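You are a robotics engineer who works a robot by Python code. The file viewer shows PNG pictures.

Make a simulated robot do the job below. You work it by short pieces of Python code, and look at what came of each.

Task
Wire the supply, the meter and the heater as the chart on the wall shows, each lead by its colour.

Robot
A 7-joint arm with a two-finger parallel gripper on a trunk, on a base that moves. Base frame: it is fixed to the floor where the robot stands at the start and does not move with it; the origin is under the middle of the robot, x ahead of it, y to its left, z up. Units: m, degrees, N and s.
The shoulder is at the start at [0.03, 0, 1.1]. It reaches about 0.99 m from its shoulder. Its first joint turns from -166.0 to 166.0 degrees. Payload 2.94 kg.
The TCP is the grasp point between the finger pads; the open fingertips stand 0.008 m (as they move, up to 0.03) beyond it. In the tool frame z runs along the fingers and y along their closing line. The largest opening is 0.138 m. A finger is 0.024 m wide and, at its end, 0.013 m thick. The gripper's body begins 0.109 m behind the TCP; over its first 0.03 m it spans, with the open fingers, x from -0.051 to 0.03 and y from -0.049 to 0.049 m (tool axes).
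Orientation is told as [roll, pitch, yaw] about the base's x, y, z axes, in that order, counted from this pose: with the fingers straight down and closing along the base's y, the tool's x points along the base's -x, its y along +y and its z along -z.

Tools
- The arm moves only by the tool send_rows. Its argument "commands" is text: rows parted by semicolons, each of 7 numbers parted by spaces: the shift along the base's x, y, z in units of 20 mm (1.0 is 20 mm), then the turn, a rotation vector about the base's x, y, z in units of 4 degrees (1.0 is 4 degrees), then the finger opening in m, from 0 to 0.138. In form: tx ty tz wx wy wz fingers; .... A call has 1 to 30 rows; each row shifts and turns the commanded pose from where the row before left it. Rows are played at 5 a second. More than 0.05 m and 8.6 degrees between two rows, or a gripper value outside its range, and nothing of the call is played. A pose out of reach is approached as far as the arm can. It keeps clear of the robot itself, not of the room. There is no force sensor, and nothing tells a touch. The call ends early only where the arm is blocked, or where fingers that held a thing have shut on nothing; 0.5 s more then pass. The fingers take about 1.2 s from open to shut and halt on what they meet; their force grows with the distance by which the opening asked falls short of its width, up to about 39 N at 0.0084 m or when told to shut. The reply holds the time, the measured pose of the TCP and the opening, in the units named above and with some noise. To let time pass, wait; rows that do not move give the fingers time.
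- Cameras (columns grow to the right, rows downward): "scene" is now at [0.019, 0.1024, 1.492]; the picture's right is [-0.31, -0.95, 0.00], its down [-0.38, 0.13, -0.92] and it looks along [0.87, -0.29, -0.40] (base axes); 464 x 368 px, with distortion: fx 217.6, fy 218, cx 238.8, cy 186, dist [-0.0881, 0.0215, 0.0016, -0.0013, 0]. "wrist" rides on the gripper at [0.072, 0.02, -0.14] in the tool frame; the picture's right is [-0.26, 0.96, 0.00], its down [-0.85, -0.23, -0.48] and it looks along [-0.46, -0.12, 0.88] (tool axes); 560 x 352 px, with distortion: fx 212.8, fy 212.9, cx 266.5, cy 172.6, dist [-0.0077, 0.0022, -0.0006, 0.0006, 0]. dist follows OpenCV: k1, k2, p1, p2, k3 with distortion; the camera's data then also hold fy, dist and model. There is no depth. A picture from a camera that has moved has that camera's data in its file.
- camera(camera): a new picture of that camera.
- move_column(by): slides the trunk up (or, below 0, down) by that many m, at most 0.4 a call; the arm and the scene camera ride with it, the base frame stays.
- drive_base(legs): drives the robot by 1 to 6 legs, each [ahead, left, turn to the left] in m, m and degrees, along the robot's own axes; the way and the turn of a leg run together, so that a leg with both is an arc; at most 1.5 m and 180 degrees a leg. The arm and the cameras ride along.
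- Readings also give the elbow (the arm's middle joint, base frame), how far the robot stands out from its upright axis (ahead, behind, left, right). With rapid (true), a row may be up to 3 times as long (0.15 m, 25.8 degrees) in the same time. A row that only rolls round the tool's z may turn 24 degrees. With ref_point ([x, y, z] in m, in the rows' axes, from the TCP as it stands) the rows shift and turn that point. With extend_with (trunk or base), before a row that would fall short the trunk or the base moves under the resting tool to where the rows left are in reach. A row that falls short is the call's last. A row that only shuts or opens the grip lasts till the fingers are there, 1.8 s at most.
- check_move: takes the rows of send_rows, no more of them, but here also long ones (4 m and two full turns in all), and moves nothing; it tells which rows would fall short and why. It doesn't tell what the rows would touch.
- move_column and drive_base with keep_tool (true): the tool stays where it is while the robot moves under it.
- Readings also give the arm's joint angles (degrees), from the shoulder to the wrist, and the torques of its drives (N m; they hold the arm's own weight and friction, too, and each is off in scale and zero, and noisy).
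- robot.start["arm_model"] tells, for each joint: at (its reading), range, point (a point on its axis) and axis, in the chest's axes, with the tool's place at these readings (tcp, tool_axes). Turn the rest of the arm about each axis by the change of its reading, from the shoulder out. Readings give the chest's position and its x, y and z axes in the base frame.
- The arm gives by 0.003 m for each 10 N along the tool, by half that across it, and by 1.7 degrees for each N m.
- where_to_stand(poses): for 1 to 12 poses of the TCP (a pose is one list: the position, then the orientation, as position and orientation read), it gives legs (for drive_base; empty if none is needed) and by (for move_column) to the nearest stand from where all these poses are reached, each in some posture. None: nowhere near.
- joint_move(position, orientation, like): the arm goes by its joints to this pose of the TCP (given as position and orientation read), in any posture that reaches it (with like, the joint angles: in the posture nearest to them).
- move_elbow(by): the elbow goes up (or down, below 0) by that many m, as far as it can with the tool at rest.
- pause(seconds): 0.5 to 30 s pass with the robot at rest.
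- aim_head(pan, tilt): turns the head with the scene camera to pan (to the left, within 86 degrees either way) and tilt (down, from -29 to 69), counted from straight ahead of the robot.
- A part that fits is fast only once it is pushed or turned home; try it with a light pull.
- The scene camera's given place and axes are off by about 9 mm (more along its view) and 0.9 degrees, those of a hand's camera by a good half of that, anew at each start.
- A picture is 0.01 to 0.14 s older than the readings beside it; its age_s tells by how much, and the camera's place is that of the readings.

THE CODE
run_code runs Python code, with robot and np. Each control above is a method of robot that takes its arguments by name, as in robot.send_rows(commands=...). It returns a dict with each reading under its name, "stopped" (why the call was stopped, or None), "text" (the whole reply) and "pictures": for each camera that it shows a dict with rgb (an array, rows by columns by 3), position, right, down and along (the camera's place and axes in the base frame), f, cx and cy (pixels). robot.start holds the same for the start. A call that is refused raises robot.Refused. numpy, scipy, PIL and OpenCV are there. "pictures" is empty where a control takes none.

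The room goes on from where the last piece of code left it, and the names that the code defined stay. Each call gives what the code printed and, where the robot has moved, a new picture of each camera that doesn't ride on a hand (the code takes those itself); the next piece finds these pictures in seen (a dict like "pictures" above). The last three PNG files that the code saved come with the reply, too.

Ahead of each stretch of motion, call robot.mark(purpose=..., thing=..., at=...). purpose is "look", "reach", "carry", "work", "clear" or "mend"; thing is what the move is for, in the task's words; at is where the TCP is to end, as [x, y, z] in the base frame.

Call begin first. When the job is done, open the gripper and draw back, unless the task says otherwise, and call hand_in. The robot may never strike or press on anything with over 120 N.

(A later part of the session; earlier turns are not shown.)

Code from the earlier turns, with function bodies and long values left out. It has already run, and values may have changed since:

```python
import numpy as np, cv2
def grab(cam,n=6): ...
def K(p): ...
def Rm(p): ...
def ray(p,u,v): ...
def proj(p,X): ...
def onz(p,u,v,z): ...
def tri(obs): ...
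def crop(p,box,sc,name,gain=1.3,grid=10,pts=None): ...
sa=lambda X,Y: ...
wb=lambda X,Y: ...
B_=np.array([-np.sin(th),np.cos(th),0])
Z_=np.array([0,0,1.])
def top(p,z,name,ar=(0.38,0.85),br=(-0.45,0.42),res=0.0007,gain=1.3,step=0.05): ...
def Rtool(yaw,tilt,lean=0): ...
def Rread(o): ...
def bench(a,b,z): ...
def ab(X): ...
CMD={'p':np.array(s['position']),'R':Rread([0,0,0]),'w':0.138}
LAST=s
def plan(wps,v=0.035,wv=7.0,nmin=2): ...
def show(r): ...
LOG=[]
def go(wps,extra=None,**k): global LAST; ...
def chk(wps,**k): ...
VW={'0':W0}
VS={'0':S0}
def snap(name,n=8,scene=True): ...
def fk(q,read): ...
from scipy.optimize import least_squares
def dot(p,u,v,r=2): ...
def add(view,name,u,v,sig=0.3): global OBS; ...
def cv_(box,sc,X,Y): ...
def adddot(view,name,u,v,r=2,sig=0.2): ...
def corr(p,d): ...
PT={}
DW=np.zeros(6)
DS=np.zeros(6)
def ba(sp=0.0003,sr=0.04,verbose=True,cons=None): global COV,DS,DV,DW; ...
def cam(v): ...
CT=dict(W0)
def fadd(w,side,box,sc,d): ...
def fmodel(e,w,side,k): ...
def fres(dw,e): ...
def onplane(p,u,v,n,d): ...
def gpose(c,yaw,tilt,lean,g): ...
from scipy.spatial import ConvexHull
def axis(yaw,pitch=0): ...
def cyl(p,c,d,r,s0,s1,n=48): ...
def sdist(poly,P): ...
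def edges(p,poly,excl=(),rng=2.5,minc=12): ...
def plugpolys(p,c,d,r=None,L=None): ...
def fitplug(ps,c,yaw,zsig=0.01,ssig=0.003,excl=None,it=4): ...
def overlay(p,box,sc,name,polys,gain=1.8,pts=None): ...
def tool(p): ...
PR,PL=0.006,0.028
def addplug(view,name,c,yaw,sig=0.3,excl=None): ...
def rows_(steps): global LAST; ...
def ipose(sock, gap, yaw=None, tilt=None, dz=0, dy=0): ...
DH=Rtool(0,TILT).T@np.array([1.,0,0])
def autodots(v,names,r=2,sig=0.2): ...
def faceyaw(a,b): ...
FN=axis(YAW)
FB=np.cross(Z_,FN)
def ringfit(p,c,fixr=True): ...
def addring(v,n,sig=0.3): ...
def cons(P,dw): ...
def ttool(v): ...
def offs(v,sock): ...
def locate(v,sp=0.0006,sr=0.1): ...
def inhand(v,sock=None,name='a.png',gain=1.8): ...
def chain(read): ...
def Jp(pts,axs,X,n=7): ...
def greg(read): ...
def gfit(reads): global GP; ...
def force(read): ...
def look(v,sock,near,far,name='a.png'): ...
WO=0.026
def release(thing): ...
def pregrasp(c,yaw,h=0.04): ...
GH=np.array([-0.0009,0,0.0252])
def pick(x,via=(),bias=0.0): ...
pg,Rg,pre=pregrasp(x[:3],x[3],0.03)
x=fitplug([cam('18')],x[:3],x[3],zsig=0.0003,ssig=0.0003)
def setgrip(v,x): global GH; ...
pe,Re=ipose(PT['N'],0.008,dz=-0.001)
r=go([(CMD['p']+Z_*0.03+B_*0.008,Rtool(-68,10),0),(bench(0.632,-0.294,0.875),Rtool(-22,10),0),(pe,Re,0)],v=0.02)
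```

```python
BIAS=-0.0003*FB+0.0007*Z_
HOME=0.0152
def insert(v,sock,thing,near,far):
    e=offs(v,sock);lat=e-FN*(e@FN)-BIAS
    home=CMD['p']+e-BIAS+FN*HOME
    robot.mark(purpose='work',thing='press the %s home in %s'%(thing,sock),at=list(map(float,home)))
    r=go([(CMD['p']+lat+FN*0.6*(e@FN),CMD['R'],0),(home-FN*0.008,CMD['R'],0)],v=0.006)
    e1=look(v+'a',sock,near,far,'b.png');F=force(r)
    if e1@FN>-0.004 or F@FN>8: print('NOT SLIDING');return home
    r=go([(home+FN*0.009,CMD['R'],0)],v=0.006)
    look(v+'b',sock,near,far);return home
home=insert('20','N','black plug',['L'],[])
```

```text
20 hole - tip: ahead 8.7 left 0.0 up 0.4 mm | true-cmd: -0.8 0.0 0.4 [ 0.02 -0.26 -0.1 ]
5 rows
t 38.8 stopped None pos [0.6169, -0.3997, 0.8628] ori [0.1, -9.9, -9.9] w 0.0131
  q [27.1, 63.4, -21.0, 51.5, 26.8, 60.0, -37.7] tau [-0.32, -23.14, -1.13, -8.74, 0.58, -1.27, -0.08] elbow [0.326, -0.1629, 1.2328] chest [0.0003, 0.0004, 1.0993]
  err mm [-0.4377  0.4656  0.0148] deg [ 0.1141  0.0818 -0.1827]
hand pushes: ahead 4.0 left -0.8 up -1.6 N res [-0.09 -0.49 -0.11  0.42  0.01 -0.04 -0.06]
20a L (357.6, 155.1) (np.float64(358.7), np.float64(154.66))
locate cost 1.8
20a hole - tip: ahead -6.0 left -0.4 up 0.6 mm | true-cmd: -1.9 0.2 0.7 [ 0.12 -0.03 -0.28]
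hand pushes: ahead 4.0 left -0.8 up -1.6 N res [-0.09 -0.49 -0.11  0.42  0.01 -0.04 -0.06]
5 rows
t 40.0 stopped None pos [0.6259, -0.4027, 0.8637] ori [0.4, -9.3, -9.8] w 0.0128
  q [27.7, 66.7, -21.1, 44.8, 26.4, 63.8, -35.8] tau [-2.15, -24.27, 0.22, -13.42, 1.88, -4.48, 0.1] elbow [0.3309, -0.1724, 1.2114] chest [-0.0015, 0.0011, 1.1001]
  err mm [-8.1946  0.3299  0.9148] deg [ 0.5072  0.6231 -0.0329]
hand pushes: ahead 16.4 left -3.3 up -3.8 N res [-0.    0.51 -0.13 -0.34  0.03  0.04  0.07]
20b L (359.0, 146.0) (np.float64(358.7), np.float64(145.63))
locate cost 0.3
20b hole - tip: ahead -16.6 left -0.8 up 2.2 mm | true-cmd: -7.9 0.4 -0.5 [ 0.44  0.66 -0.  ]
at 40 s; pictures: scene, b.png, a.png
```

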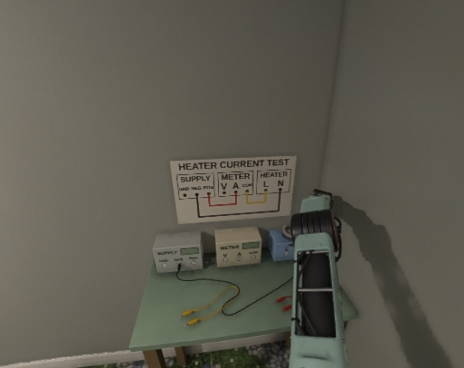

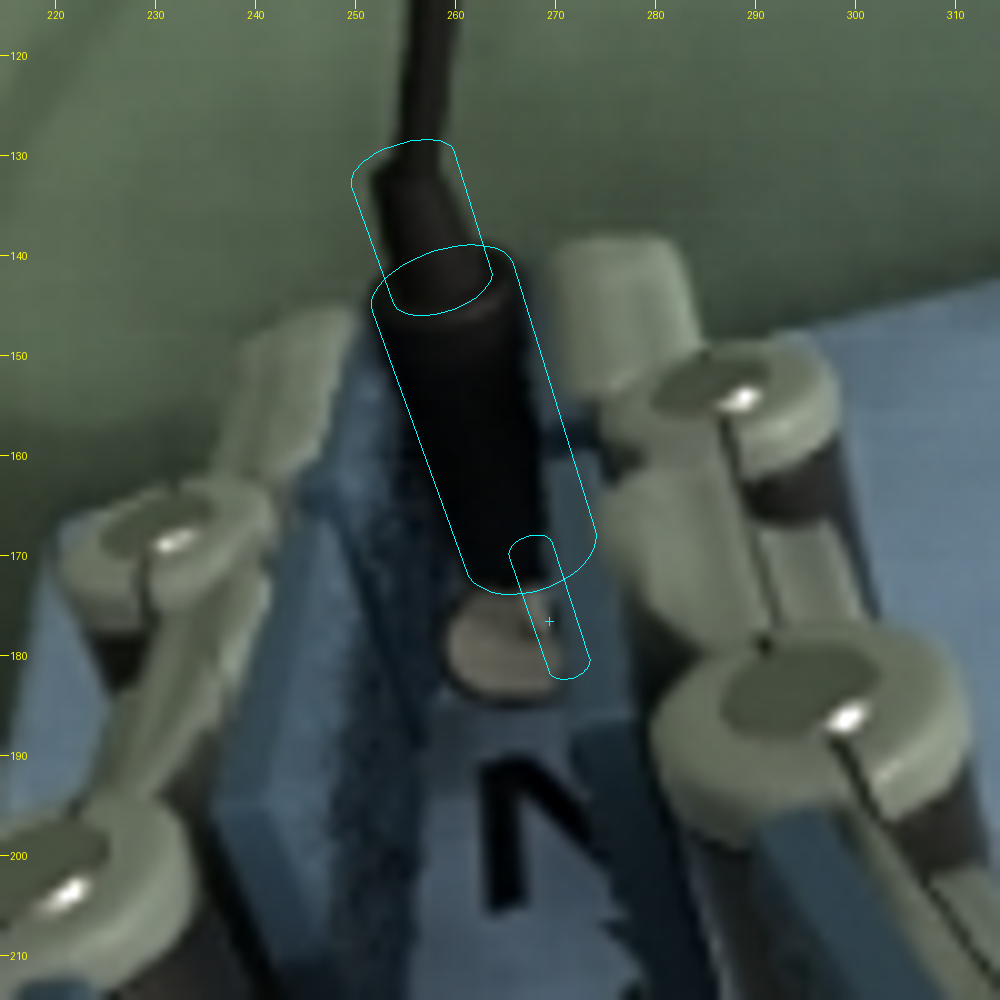

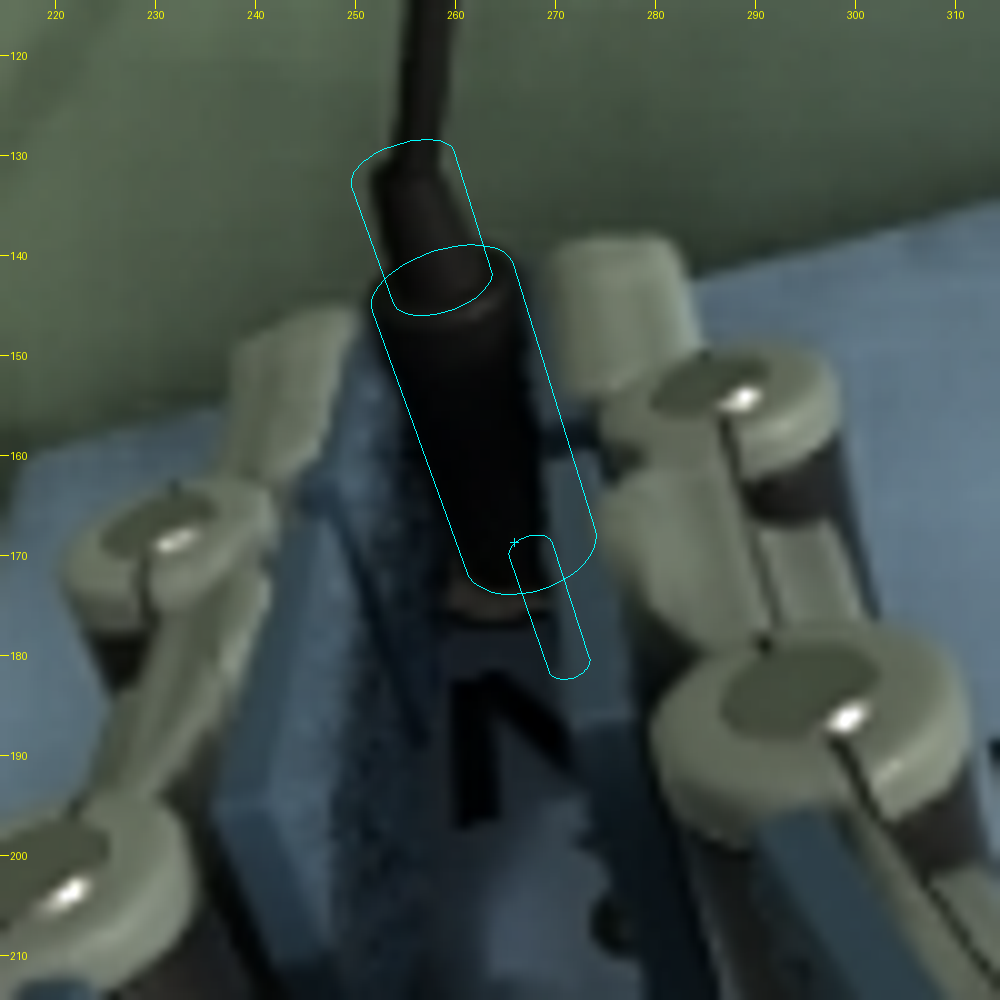

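```python
def pull(v,sock,thing,near,far,home):
    robot.mark(purpose='work',thing='light pull on the %s in %s'%(thing,sock),at=list(map(float,home-FN*0.002)))
    go([(home-FN*0.002,CMD['R'],0)],v=0.007);return look(v+'c',sock,near,far)
pull('20','N','black plug',['L'],[],home)
cs=corr(VS['20'],DS)
y1=fitplug([cs],onz(cs,186.5,312.5,0.8049),100,zsig=0.0003,ssig=0.0003)
y2=fitplug([cs],onz(cs,190.5,321.5,0.8049),100,zsig=0.0003,ssig=0.0003)
top(cs,0.803,'b.png')
```

```text
3 rows
t 40.9 stopped None pos [0.6254, -0.4025, 0.8632] ori [0.1, -10.5, -9.6] w 0.0128
  q [27.5, 64.6, -20.7, 49.1, 26.8, 60.6, -37.2] tau [1.74, -21.86, -2.73, -6.6, -0.62, 0.26, -0.01] elbow [0.3254, -0.1674, 1.2248] chest [0.0007, -0.0, 1.1001]
  err mm [ 2.1481 -1.3235  0.4148] deg [ 0.0132 -0.5094  0.1178]
hand pushes: ahead -3.0 left -1.2 up -0.9 N res [-0.42 -0.23 -0.11  0.15 -0.04 -0.02  0.  ]
20c L (357.7, 146.5) (np.float64(358.95), np.float64(145.98))
locate cost 2.2
20c hole - tip: ahead -15.6 left -0.3 up 0.7 mm | true-cmd: 1.5 -0.0 0.3 [ 0.04 -0.44 -0.04]
Traceback (most recent call last):
  File "code33", line 6, in <module>
    cs=corr(VS['20'],DS)
            ~~^^^^^^
KeyError: '20'
at 41 s; pictures: scene, a.png
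```

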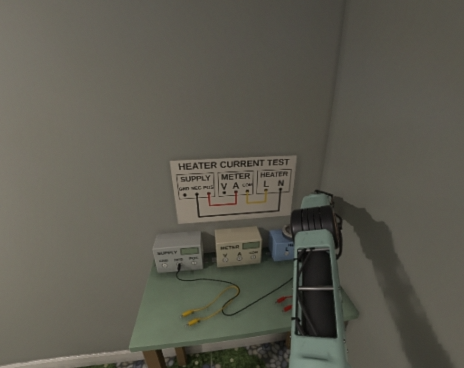

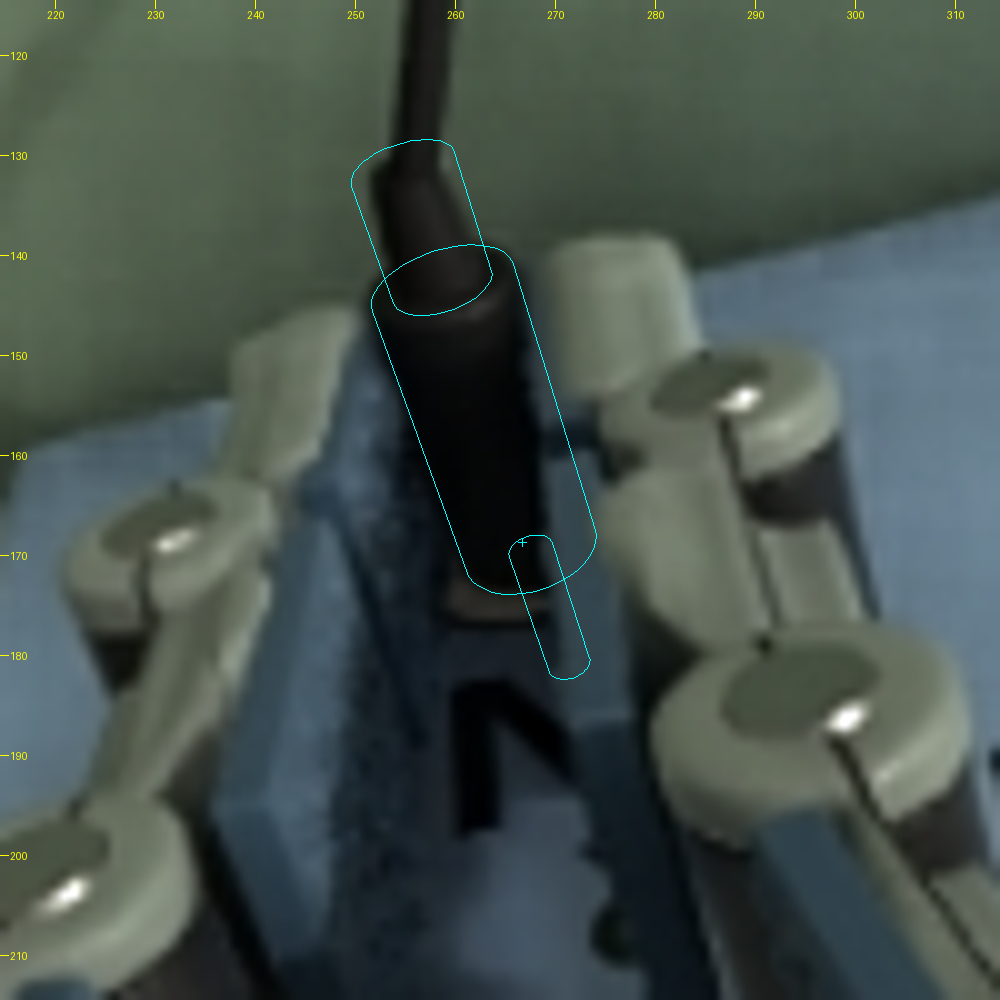

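```python
cs=corr(grab('scene',16),DS)
ZP=0.8049
y1=fitplug([cs],onz(cs,186.5,312.5,ZP),100,zsig=0.0003,ssig=0.0003)
y2=fitplug([cs],onz(cs,190.5,321.5,ZP),100,zsig=0.0003,ssig=0.0003)
top(cs,0.803,'b.png')
pg,Rg,pre=pregrasp(y2[:3],y2[3])
up=(CMD['p']+Z_*0.04-FN*0.012,CMD['R'],WO)
path=[(bench(0.61,-0.19,0.94),Rtool(12,10),WO),(bench(0.50,0.08,0.93),Rtool(80,10),WO),(pre,Rg,WO)]
chk([up]+path+[(pg,Rg,WO)],v=0.042,wv=7.5)
```

```text
plug [0.5276 0.1226 0.8049] bench [0.5012 0.2054 0.8049] yaw 99.4 r 0.0056 L 0.0280 n [24] rms px 0.13
plug [0.4892 0.1089 0.8049] bench [0.4655 0.1857 0.8049] yaw 102.5 r 0.0058 L 0.0280 n [23] rms px 0.13
22 every row is in reach
at 41 s; pictures: scene, b.png
```

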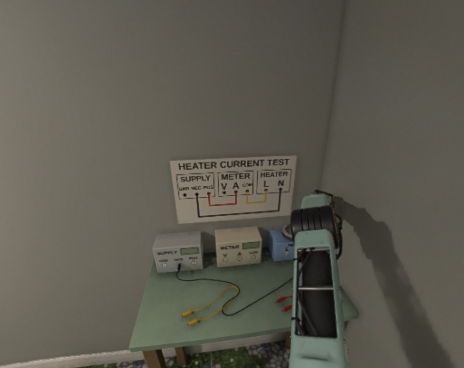

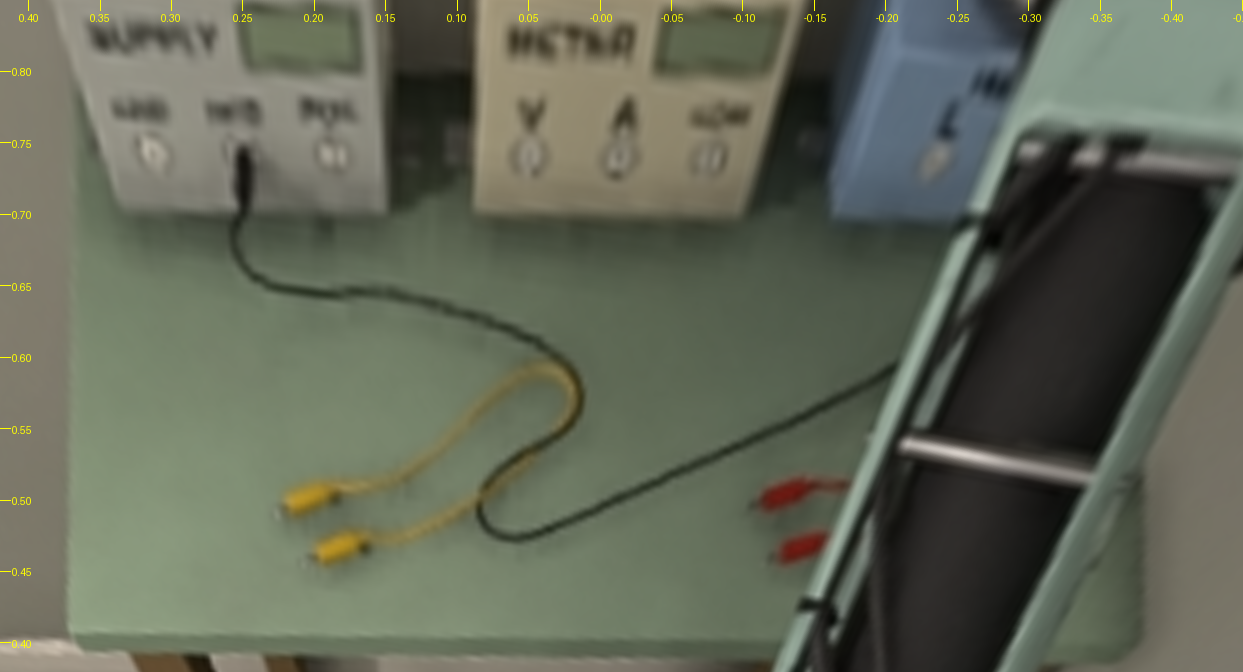

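```python
pg,Rg,pre=pregrasp(y2[:3],100.5)
up=release('black plug in N')
p=snap('21',scene=False);inhand('21','N','c.png',2.4)
robot.mark(purpose='reach',thing='yellow lead, near plug',at=list(map(float,pg)))
r=go([up]+path[:2]+[(pre,Rg,WO)],v=0.042,wv=7.5)
p=snap('22',scene=False)
x=fitplug([cam('22')],y2[:3],100.5,zsig=0.0003,ssig=0.0003,it=6)
overlay(cam('22'),(0,0,560,352),2,'a.png',plugpolys(cam('22'),x[:3],axis(x[3]))[:1],gain=1.3,pts=proj(cam('22'),[PT[k] for k in('GND','POS')]))
overlay(cam('22'),(195,95,335,215),8,'b.png',plugpolys(cam('22'),x[:3],axis(x[3])),gain=1.4)
```

```text
t 41.4 stopped None pos [0.6234, -0.4028, 0.8616] ori [0.1, -10.0, -9.8] w 0.0257
  q [27.6, 64.8, -20.8, 48.7, 26.7, 61.1, -37.1] tau [0.0, -23.44, -2.08, -8.61, 0.0, -0.12, 0.03] elbow [0.3236, -0.1668, 1.2259] chest [0.0003, -0.0, 1.1001]
  err mm [ 0.1481 -1.6235 -1.1852] deg [ 0.0971 -0.0167 -0.0826]
20 rows
t 45.9 stopped None pos [0.4915, 0.0953, 0.8673] ori [0.1, -10.1, 100.4] w 0.0257
  q [0.5, 33.2, 7.9, 107.5, 8.8, 40.6, -101.1] tau [0.92, -16.07, 1.67, -6.39, 0.16, -0.03, -0.09] elbow [0.255, 0.0048, 1.3845] chest [0.0003, -0.0, 1.1003]
  err mm [-0.0826 -0.9692 -1.8429] deg [ 0.0805  0.115  -0.0825]
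plug [0.4872 0.1089 0.8049] bench [0.4635 0.1854 0.8049] yaw 103.3 r 0.0061 L 0.0279 n [79] rms px 0.08
at 46 s; pictures: scene, c.png, a.png, b.png
```

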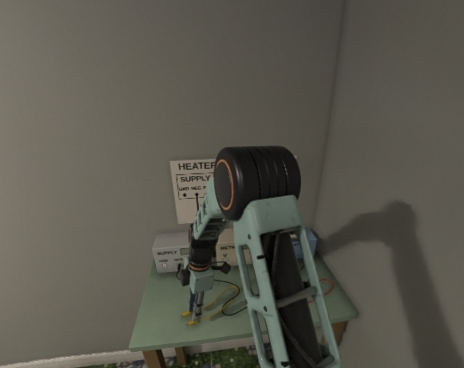

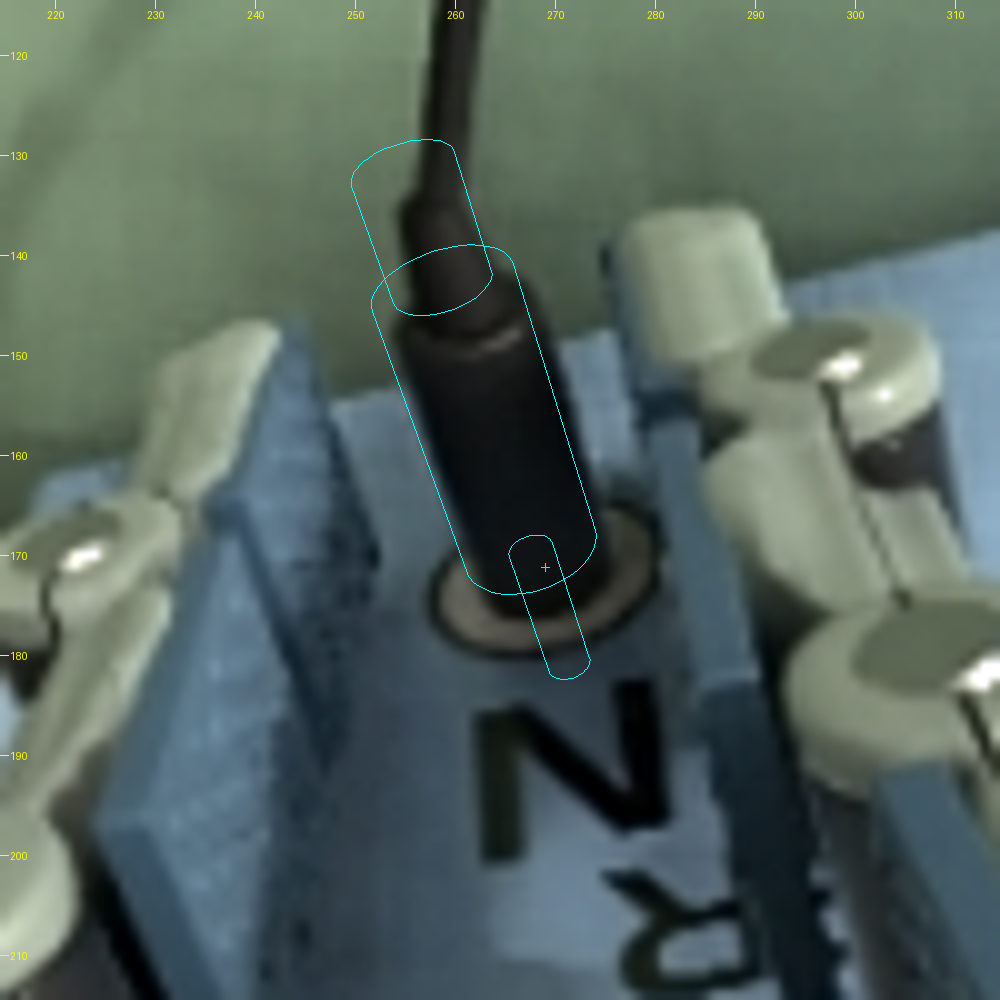

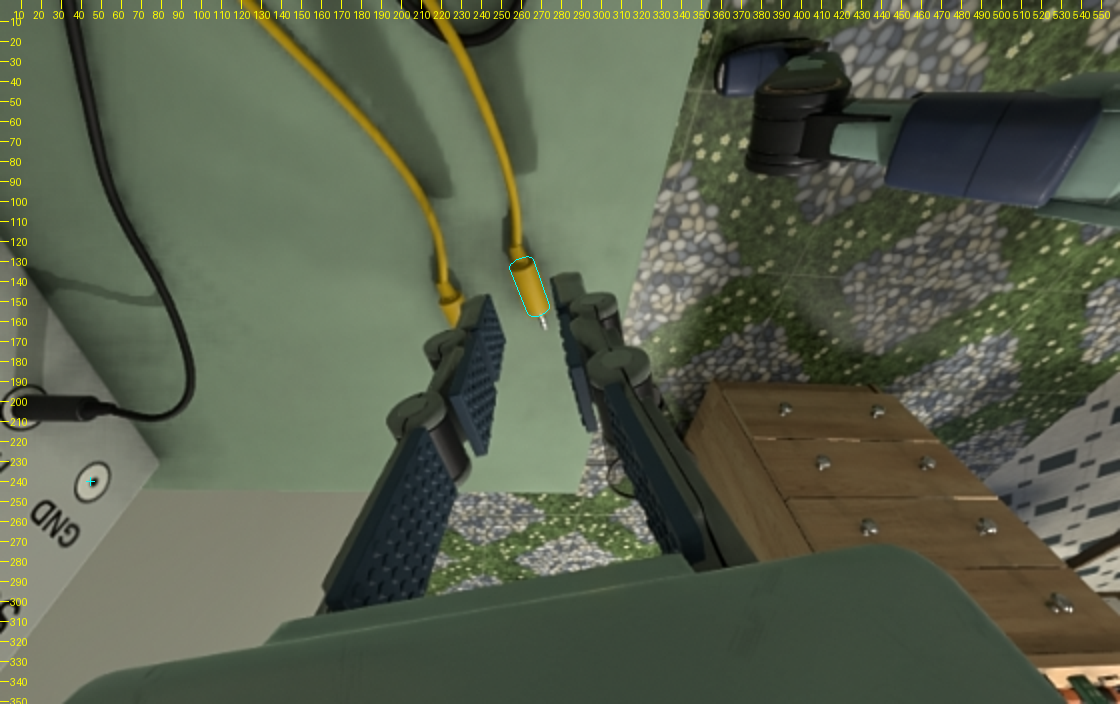

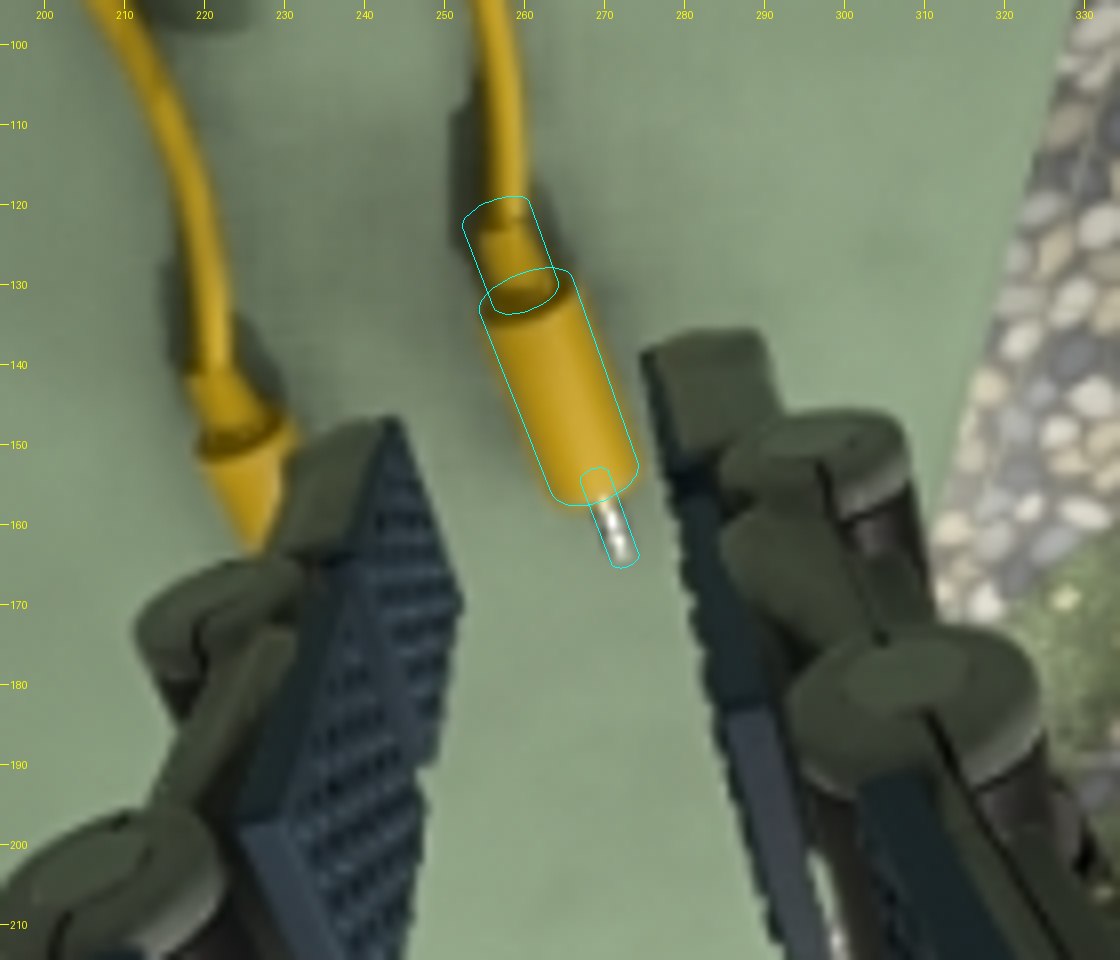

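```python
autodots('22',['GND']);locate('22');x=fitplug([cam('22')],x[:3],x[3],zsig=0.0003,ssig=0.0003)
t,R=ttool('22');print('true-cmd',(t-CMD['p'])*1e3)
r=pick(x,bias=0.0002)
p=snap('23',scene=False);autodots('23',['GND']);locate('23');setgrip('23',x);inhand('23',gain=1.5)
```

```text
22 GND (44.9, 240.1) (np.float64(46.52), np.float64(240.62))
locate cost 2.9
plug [0.4879 0.1082 0.8049] bench [0.4643 0.1848 0.8049] yaw 103.3 r 0.0061 L 0.0280 n [80] rms px 0.09
true-cmd [-0.4858 -1.4396 -2.0382]
5 rows
t 48.1 stopped None pos [0.4903, 0.1031, 0.8305] ori [0.0, -10.0, 103.7] w 0.0129
  q [0.0, 37.9, 8.8, 107.5, 7.6, 36.4, -102.9] tau [0.94, -13.84, 1.64, -5.1, 0.05, -0.04, -0.04] elbow [0.2761, 0.0037, 1.3657] chest [-0.0014, -0.0001, 1.1003]
  err mm [1.0229 0.6535 0.553 ] deg [ 0.     -0.      0.3603]
hand pushes: ahead 0.1 left 0.3 up -4.4 N res [ 0.59  0.25  0.25 -0.04  0.02  0.   -0.01]
Traceback (most recent call last):
  File "code36", line 5, in <module>
    p=snap('23',scene=False);autodots('23',['GND']);locate('23');setgrip('23',x);inhand('23',gain=1.5)
                             ~~~~~~~~^^^^^^^^^^^^^^
  File "code18", line 4, in autodots
    u=proj(cam(v),PT[n])[0];adddot(v,n,float(u[0]),float(u[1]),r,sig)
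                            ~~~~~~^^^^^^^^^^^^^^^^^^^^^^^^^^^^^^^^^^^
  File "code8", line 21, in adddot
    d=dot(VW[view],u,v,r);print(view,name,(round(u,1),round(v,1)),d);add(view,name,*d,sig)
  File "code8", line 7, in dot
    ys,xs=np.mgrid[max(0,y0-r):min(g.shape[0],y0+r+1),max(0,x0-r):min(g.shape[1],x0+r+1)];z=g[ys,xs]
          ~~~~~~~~^^^^^^^^^^^^^^^^^^^^^^^^^^^^^^^^^^^^^^^^^^^^^^^^^^^^^^^^^^^^^^^^^^^^^^^
ValueError: negative dimensions are not allowed
at 48 s; pictures: scene
```

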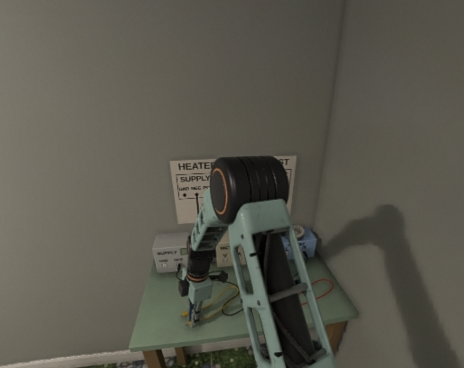

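```python
def autodots(v,names,r=2,sig=0.2):
    for n in names:
        u=proj(cam(v),PT[n])[0]
        if 6<u[0]<553 and 6<u[1]<275: adddot(v,n,float(u[0]),float(u[1]),r,sig)
def hull(P): P=np.array(P,float);return P[ConvexHull(P).vertices]
FEX=[hull([(265,139),(290,130),(290,200),(270,185)]),hull([(253,143),(261.5,171),(240,190),(235,145)])]
def gripfit(v,gz):
    global GH
    q=corr(CT,DW);q['rgb']=VW[v]['rgb'];gx=GH[0]
    for it in range(4):
        pl=plugpolys(q,np.array([gx,0,gz]),DH);E=edges(q,pl[0],pl[1:]+FEX,rng=2.2)
        gx=least_squares(lambda a:sdist(cyl(q,np.array([a[0],0,gz]),DH,PR,-PL/2,PL/2),E),[gx],x_scale=0.001,loss='soft_l1',f_scale=0.3).x[0]
    print(v,'grip fit gx %.4f n %d'%(gx,len(E)));return np.array([gx,0,gz])
gripfit('20',0.0256);gripfit('7',0.0264)
setgrip('23',x);GH=gripfit('23',0.0254);inhand('23',gain=1.5)
```

```text
20 grip fit gx -0.0002 n 8
7 grip fit gx -0.0018 n 7
plug in tool [-0.0004  0.      0.0247]
23 grip fit gx -0.0016 n 7
at 48 s; pictures: a.png
```

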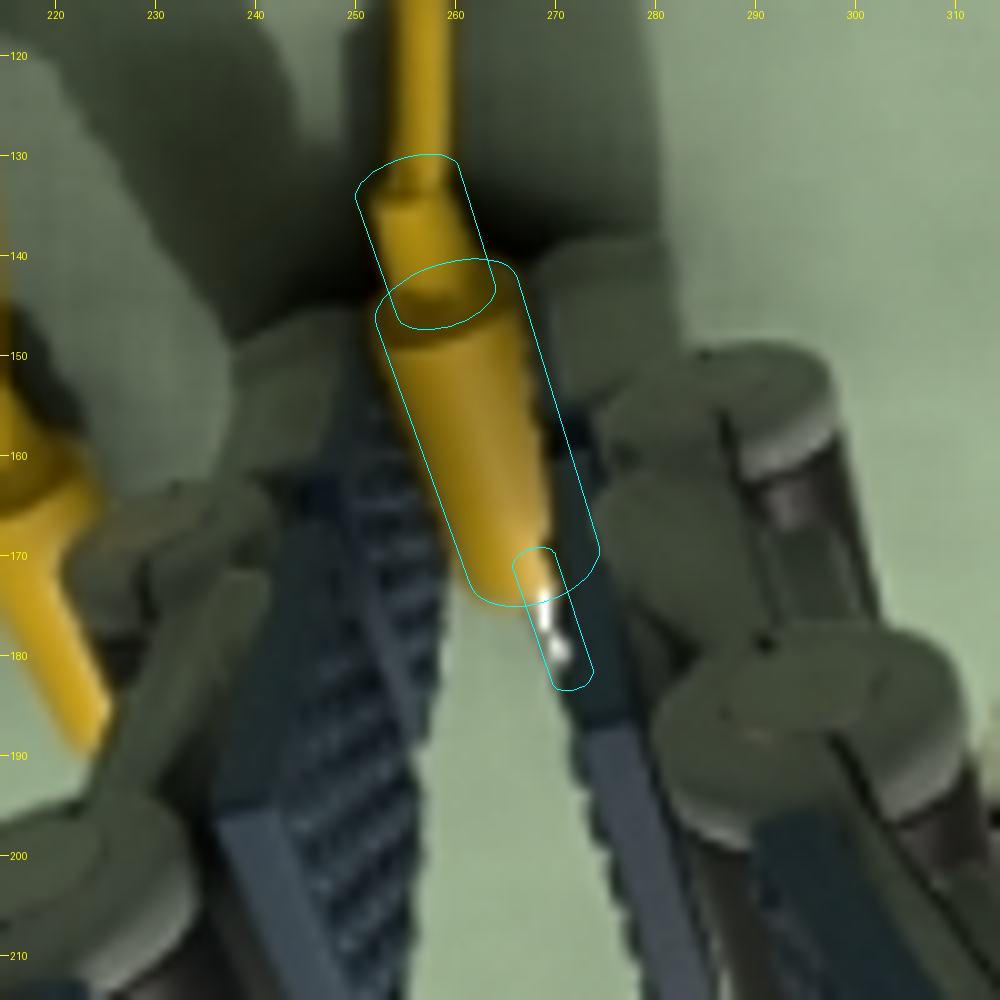

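```python
GH=np.array([-0.0013,0,0.0252])
assert CMD['w']==0
pe,Re=ipose(PT['COM'],0.008,dz=-0.0005)
robot.mark(purpose='carry',thing='yellow lead to the meter COM socket',at=list(map(float,pe)))
r=go([(CMD['p']+Z_*0.04-B_*0.012,Rtool(95,10),0),(bench(0.525,0.045,0.915),Rtool(45,10),0),(bench(0.615,-0.06,0.88),Rtool(0,10),0),(pe,Re,0)],v=0.03,wv=7.5)
p=snap('24');force(r)
inhand('24','COM',gain=1.5)
crop(p,(0,0,560,352),2,'b.png',grid=20,gain=1.4,pts=proj(cam('24'),[PT[k] for k in('A','V','L','POS','COM')]))
crop(VS['24'],(140,215,340,335),6,'c.png')
```

```text
18 rows
t 52.2 stopped None pos [0.64, -0.1692, 0.8636] ori [-0.2, -10.3, -9.5] w 0.0129
  q [1.1, 49.6, -23.7, 80.7, 27.1, 44.8, -24.1] tau [0.55, -20.13, -2.4, -7.32, 0.1, -0.34, -0.07] elbow [0.3228, -0.0213, 1.3087] chest [-0.0013, 0.0, 1.0998]
  err mm [0.0788 1.9801 0.5721] deg [-0.2441 -0.263   0.1648]
hand pushes: ahead -0.1 left -0.1 up 0.5 N res [ 0.02 -0.22 -0.14  0.25  0.04 -0.02 -0.04]
at 52 s; pictures: scene, a.png, b.png, c.png
```

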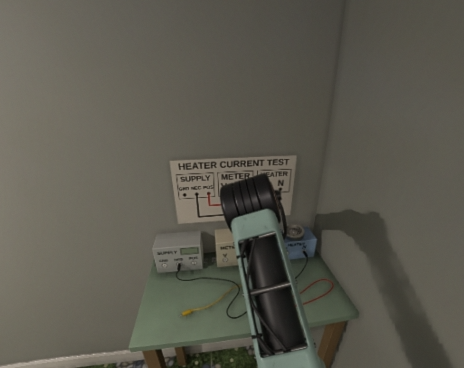

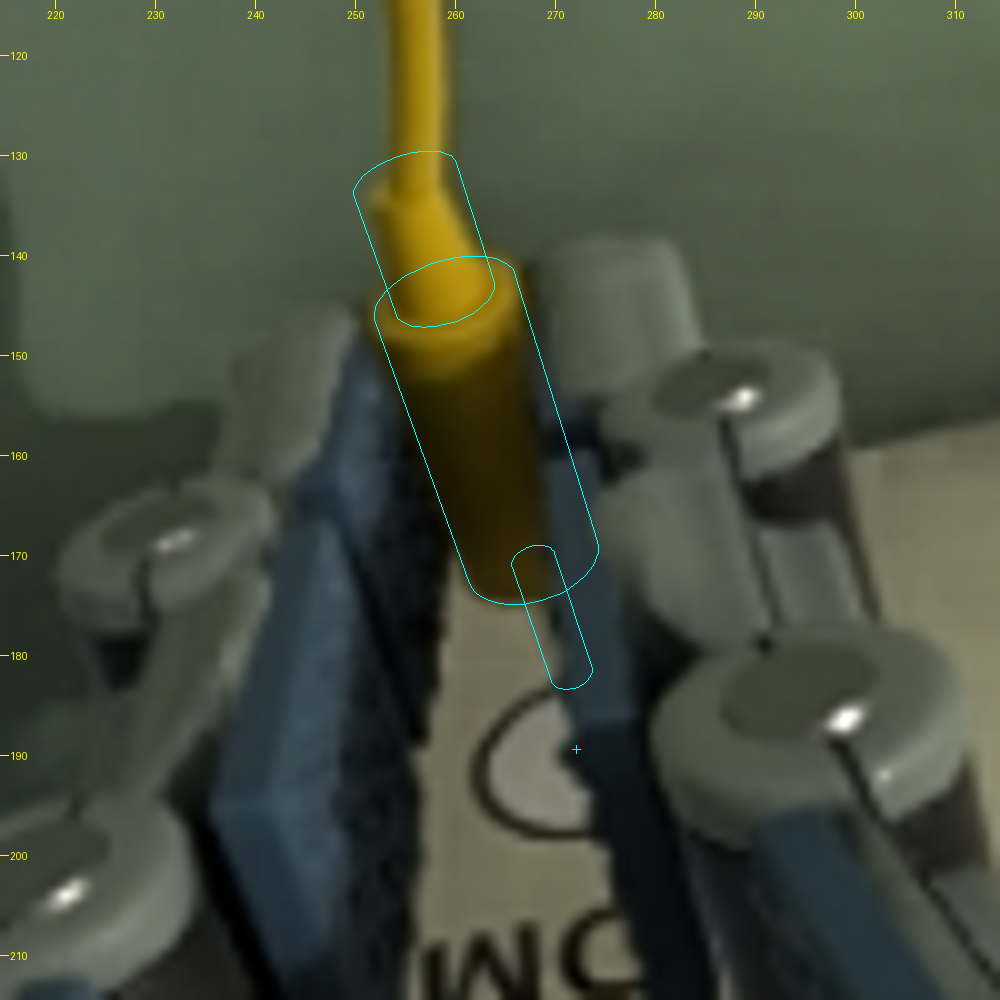

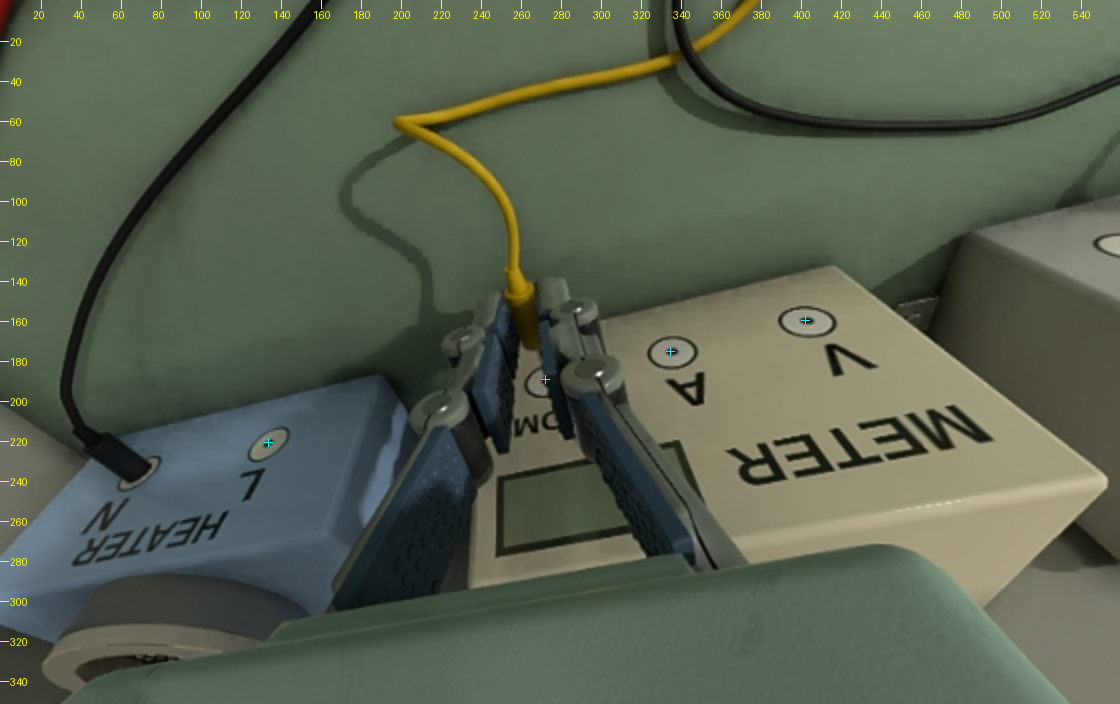

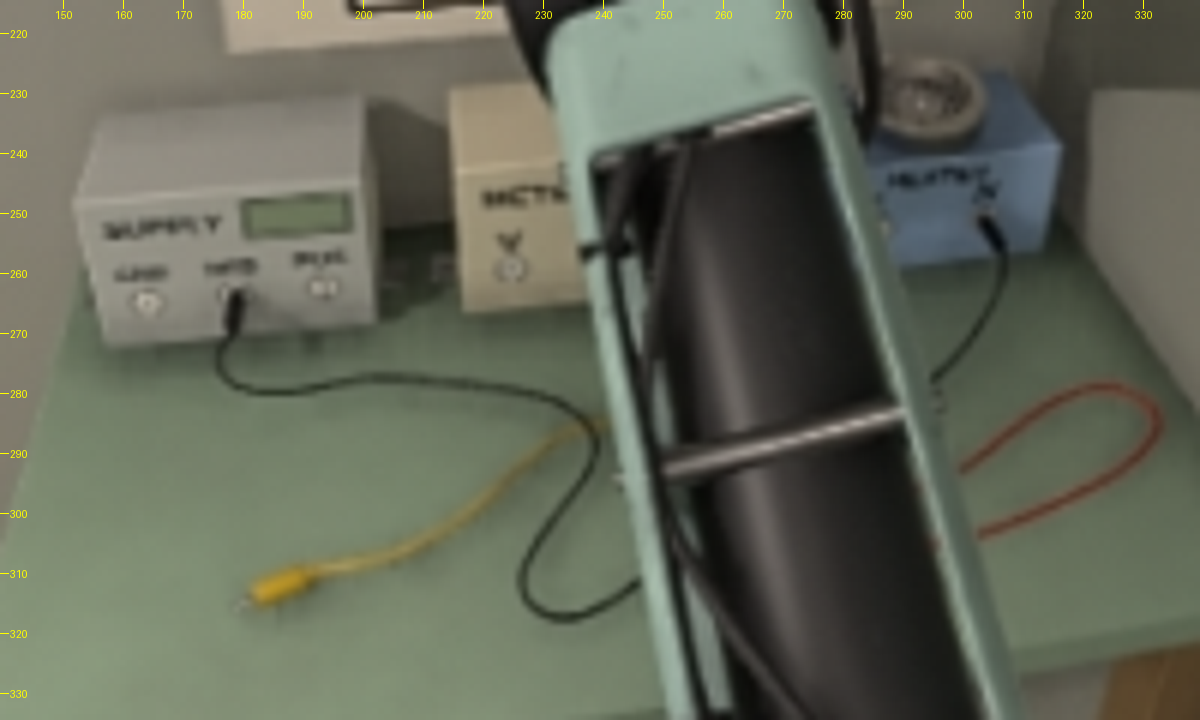

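```python
def align(v,sock,near,far):
    autodots(v,near,3,0.15);locate(v)
    if far: autodots(v,far);locate(v)
    addring(v,sock);locate(v)
def seat(v,sock,thing,near,far):
    align(v,sock,near,far);home=insert(v,sock,thing,near,far)
    if v+'b' in VW and offs(v+'b',sock)@FN<-0.0143: pull(v,sock,thing,near,far,home)
    return home
home=seat('24','COM','yellow plug',['A','V'],['L'])
```

```text
24 A (334.8, 175.2) (np.float64(335.55), np.float64(175.35))
24 V (402.1, 159.8) (np.float64(403.16), np.float64(159.91))
locate cost 1.7
24 L (134.1, 221.0) (np.float64(133.75), np.float64(221.28))
locate cost 2.2
ring off mm [ 0.2049 -0.0864 10.4002] n 26 rms mm 0.05
24 COM [272.8106 189.6063]
locate cost 2.7
24 hole - tip: ahead 9.7 left -1.4 up 0.2 mm | true-cmd: -1.8 1.4 0.2 [-0.19 -0.21  0.15]
5 rows
t 53.7 stopped None pos [0.6559, -0.1744, 0.8637] ori [0.1, -10.0, -9.7] w 0.0129
  q [2.0, 52.3, -23.7, 75.2, 27.0, 47.7, -22.7] tau [2.11, -18.79, -3.28, -7.88, -0.13, -0.84, 0.06] elbow [0.335, -0.0226, 1.294] chest [0.0006, -0.0001, 1.0999]
  err mm [-0.4499  0.7456  1.1971] deg [ 0.0971 -0.0166  0.0174]
hand pushes: ahead 1.9 left -2.1 up -2.2 N res [ 0.35  0.51 -0.1  -0.34  0.09  0.06  0.05]
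24a A (334.7, 160.0) (np.float64(335.98), np.float64(159.88))
24a V (405.9, 142.6) (np.float64(407.18), np.float64(142.55))
locate cost 3.0
24a L (124.5, 211.4) (np.float64(124.07), np.float64(211.23))
locate cost 3.7
24a hole - tip: ahead -7.6 left -0.1 up 0.2 mm | true-cmd: -1.3 1.2 0.8 [ 0.08 -0.15 -0.1 ]
hand pushes: ahead 1.9 left -2.1 up -2.2 N res [ 0.35  0.51 -0.1  -0.34  0.09  0.06  0.05]
5 rows
t 54.9 stopped None pos [0.6643, -0.1768, 0.8635] ori [0.3, -8.9, -9.7] w 0.0129
  q [2.8, 54.7, -23.7, 70.5, 26.5, 51.2, -21.5] tau [1.51, -22.33, -3.36, -15.57, 1.17, -6.56, 0.06] elbow [0.3415, -0.0319, 1.2825] chest [-0.0024, 0.0002, 1.099]
  err mm [-8.8069  1.2099  0.9971] deg [0.477  1.0344 0.0493]
hand pushes: ahead 23.1 left -3.7 up -6.4 N res [ 0.11  0.17 -0.05 -0.1   0.03  0.02  0.02]
24b A (333.4, 154.2) (np.float64(335.19), np.float64(153.05))
24b V (405.5, 136.4) (np.float64(407.65), np.float64(134.89))
locate cost 7.2
24b L (120.1, 206.4) (np.float64(118.79), np.float64(206.87))
locate cost 12.1
24b hole - tip: ahead -14.7 left -0.2 up 0.1 mm | true-cmd: -10.8 1.2 1.4 [ 0.52  0.84 -0.06]
24b hole - tip: ahead -14.7 left -0.2 up 0.1 mm | true-cmd: -10.8 1.2 1.4 [ 0.52  0.84 -0.06]
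3 rows
t 55.7 stopped None pos [0.6638, -0.1766, 0.8631] ori [0.1, -10.0, -9.9] w 0.0129
  q [2.4, 53.4, -23.5, 72.9, 26.7, 48.9, -22.0] tau [1.44, -19.63, -3.3, -7.65, -0.23, -1.17, -0.03] elbow [0.3374, -0.0267, 1.2893] chest [-0.0003, 0.0011, 1.0996]
  err mm [ 1.5359 -0.4435  0.5971] deg [ 0.097  -0.0168 -0.1826]
hand pushes: ahead 2.9 left -2.3 up -2.7 N res [-0.37 -0.16 -0.13  0.18 -0.04 -0.03 -0.04]
24c A (335.0, 153.5) (np.float64(335.1), np.float64(153.24))
24c V (408.5, 135.5) (np.float64(408.18), np.float64(135.12))
locate cost 2.0
24c L (118.2, 206.6) (np.float64(119.04), np.float64(206.61))
locate cost 4.1
24c hole - tip: ahead -14.8 left -0.3 up 0.2 mm | true-cmd: -0.0 1.4 0.8 [ 0.13 -0.02 -0.1 ]
at 56 s; pictures: scene, b.png, a.png
```

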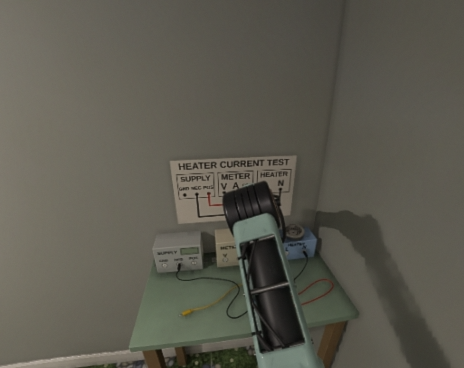

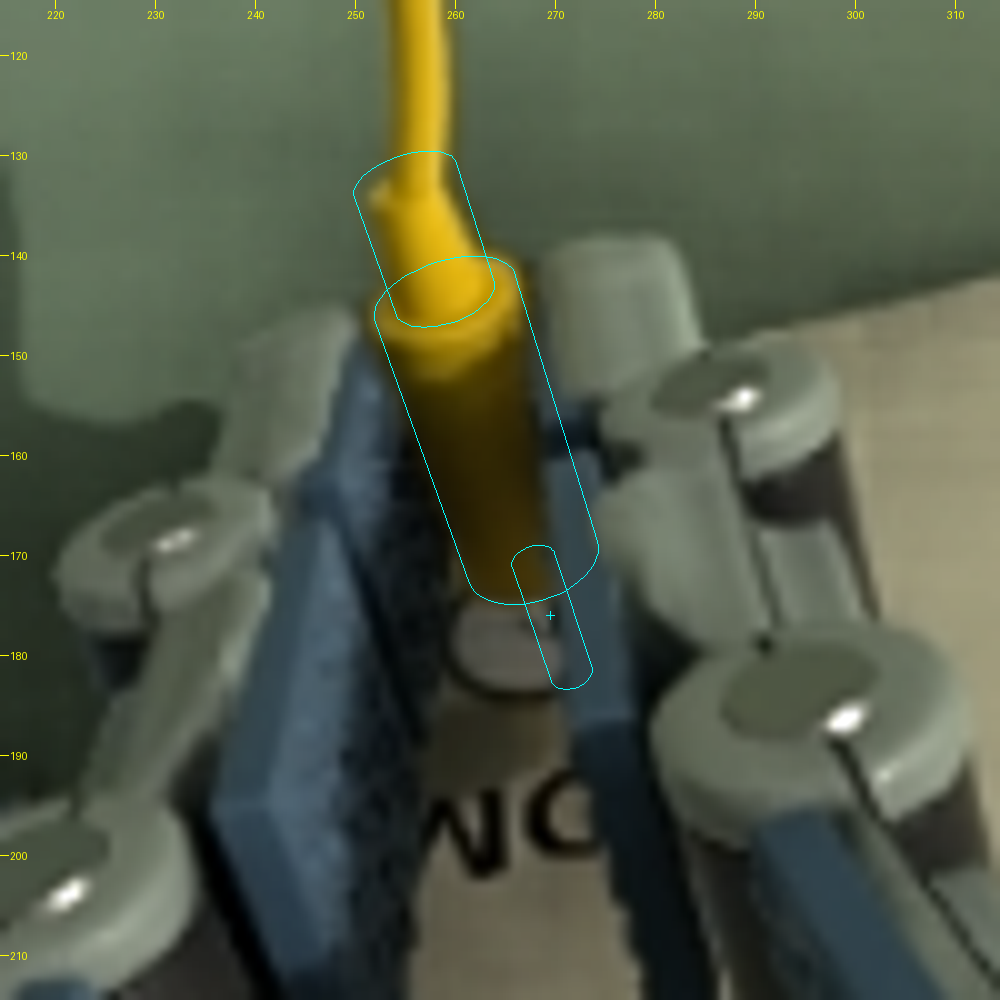

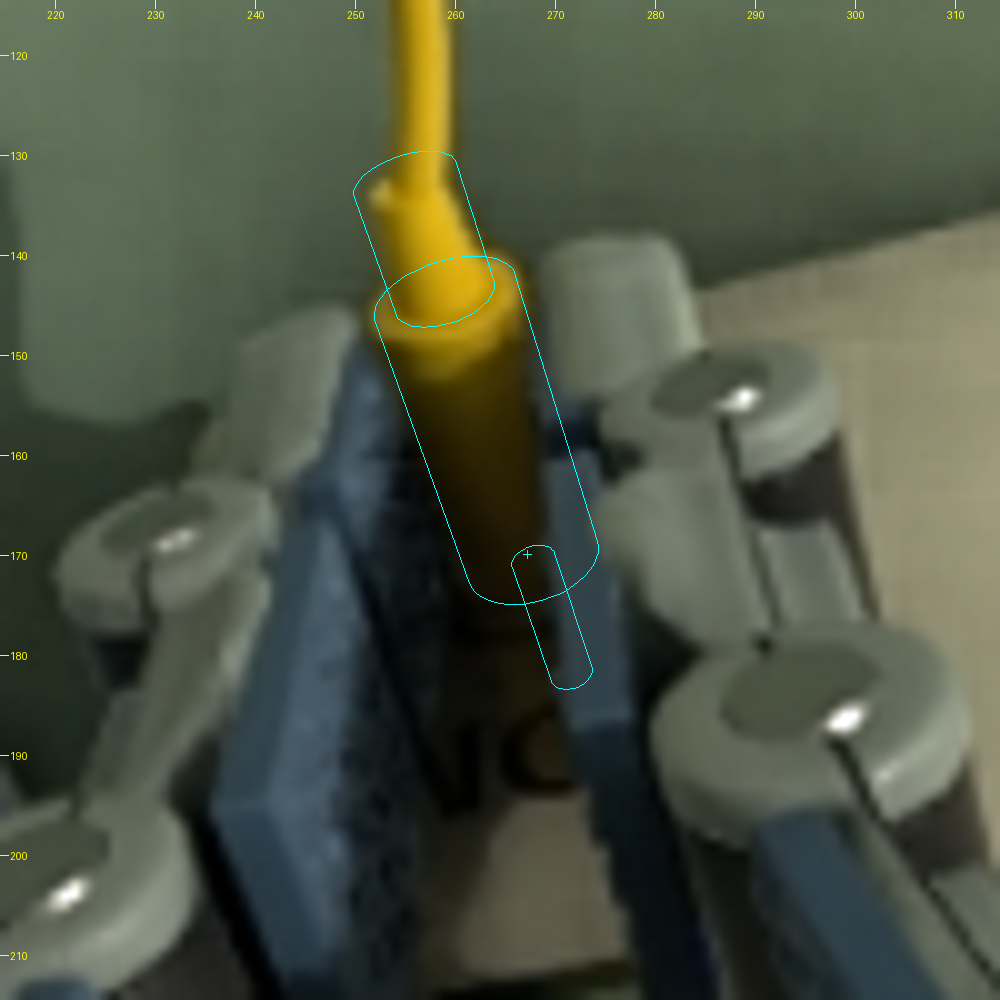

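```python
def pull(v,sock,thing,near,far,home=None):
    d=(force(LAST)@FN+2.7)/1820;tg=CMD['p']-FN*d
    robot.mark(purpose='work',thing='light pull on the %s in %s'%(thing,sock),at=list(map(float,tg)))
    go([(tg,CMD['R'],0)],v=0.008);return look(v+'c',sock,near,far)
pull('24','COM','yellow plug',['A','V'],['L'])
cs=corr(grab('scene',16),DS)
y1=fitplug([cs],y1[:3],100,zsig=0.0003,ssig=0.0003)
```

```text
hand pushes: ahead 2.9 left -2.3 up -2.7 N res [-0.37 -0.16 -0.13  0.18 -0.04 -0.03 -0.04]
2 rows
t 56.3 stopped None pos [0.6631, -0.1749, 0.8634] ori [0.1, -10.5, -9.9] w 0.0129
  q [2.4, 52.8, -23.3, 74.0, 26.9, 47.8, -22.4] tau [2.19, -19.59, -3.99, -5.03, -0.95, 0.91, 0.0] elbow [0.336, -0.0278, 1.2912] chest [0.0012, 0.0002, 1.0992]
  err mm [3.8478 0.7417 0.8971] deg [ 0.0119 -0.5095 -0.1822]
hand pushes: ahead -6.0 left -2.6 up 0.9 N res [-0.43 -0.1  -0.07  0.09 -0.06 -0.02 -0.02]
24c A (333.5, 153.9) (np.float64(335.31), np.float64(153.36))
24c V (406.1, 135.7) (np.float64(408.32), np.float64(135.34))
locate cost 7.2
24c L (119.0, 206.7) (np.float64(119.05), np.float64(206.54))
locate cost 7.5
24c hole - tip: ahead -14.8 left -0.2 up 0.1 mm | true-cmd: 2.7 1.4 0.5 [ 0.   -0.64 -0.1 ]
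plug [0.5304 0.1232 0.8049] bench [0.5039 0.2064 0.8049] yaw 98.7 r 0.0058 L 0.0280 n [24] rms px 0.07
at 56 s; pictures: scene, a.png
```

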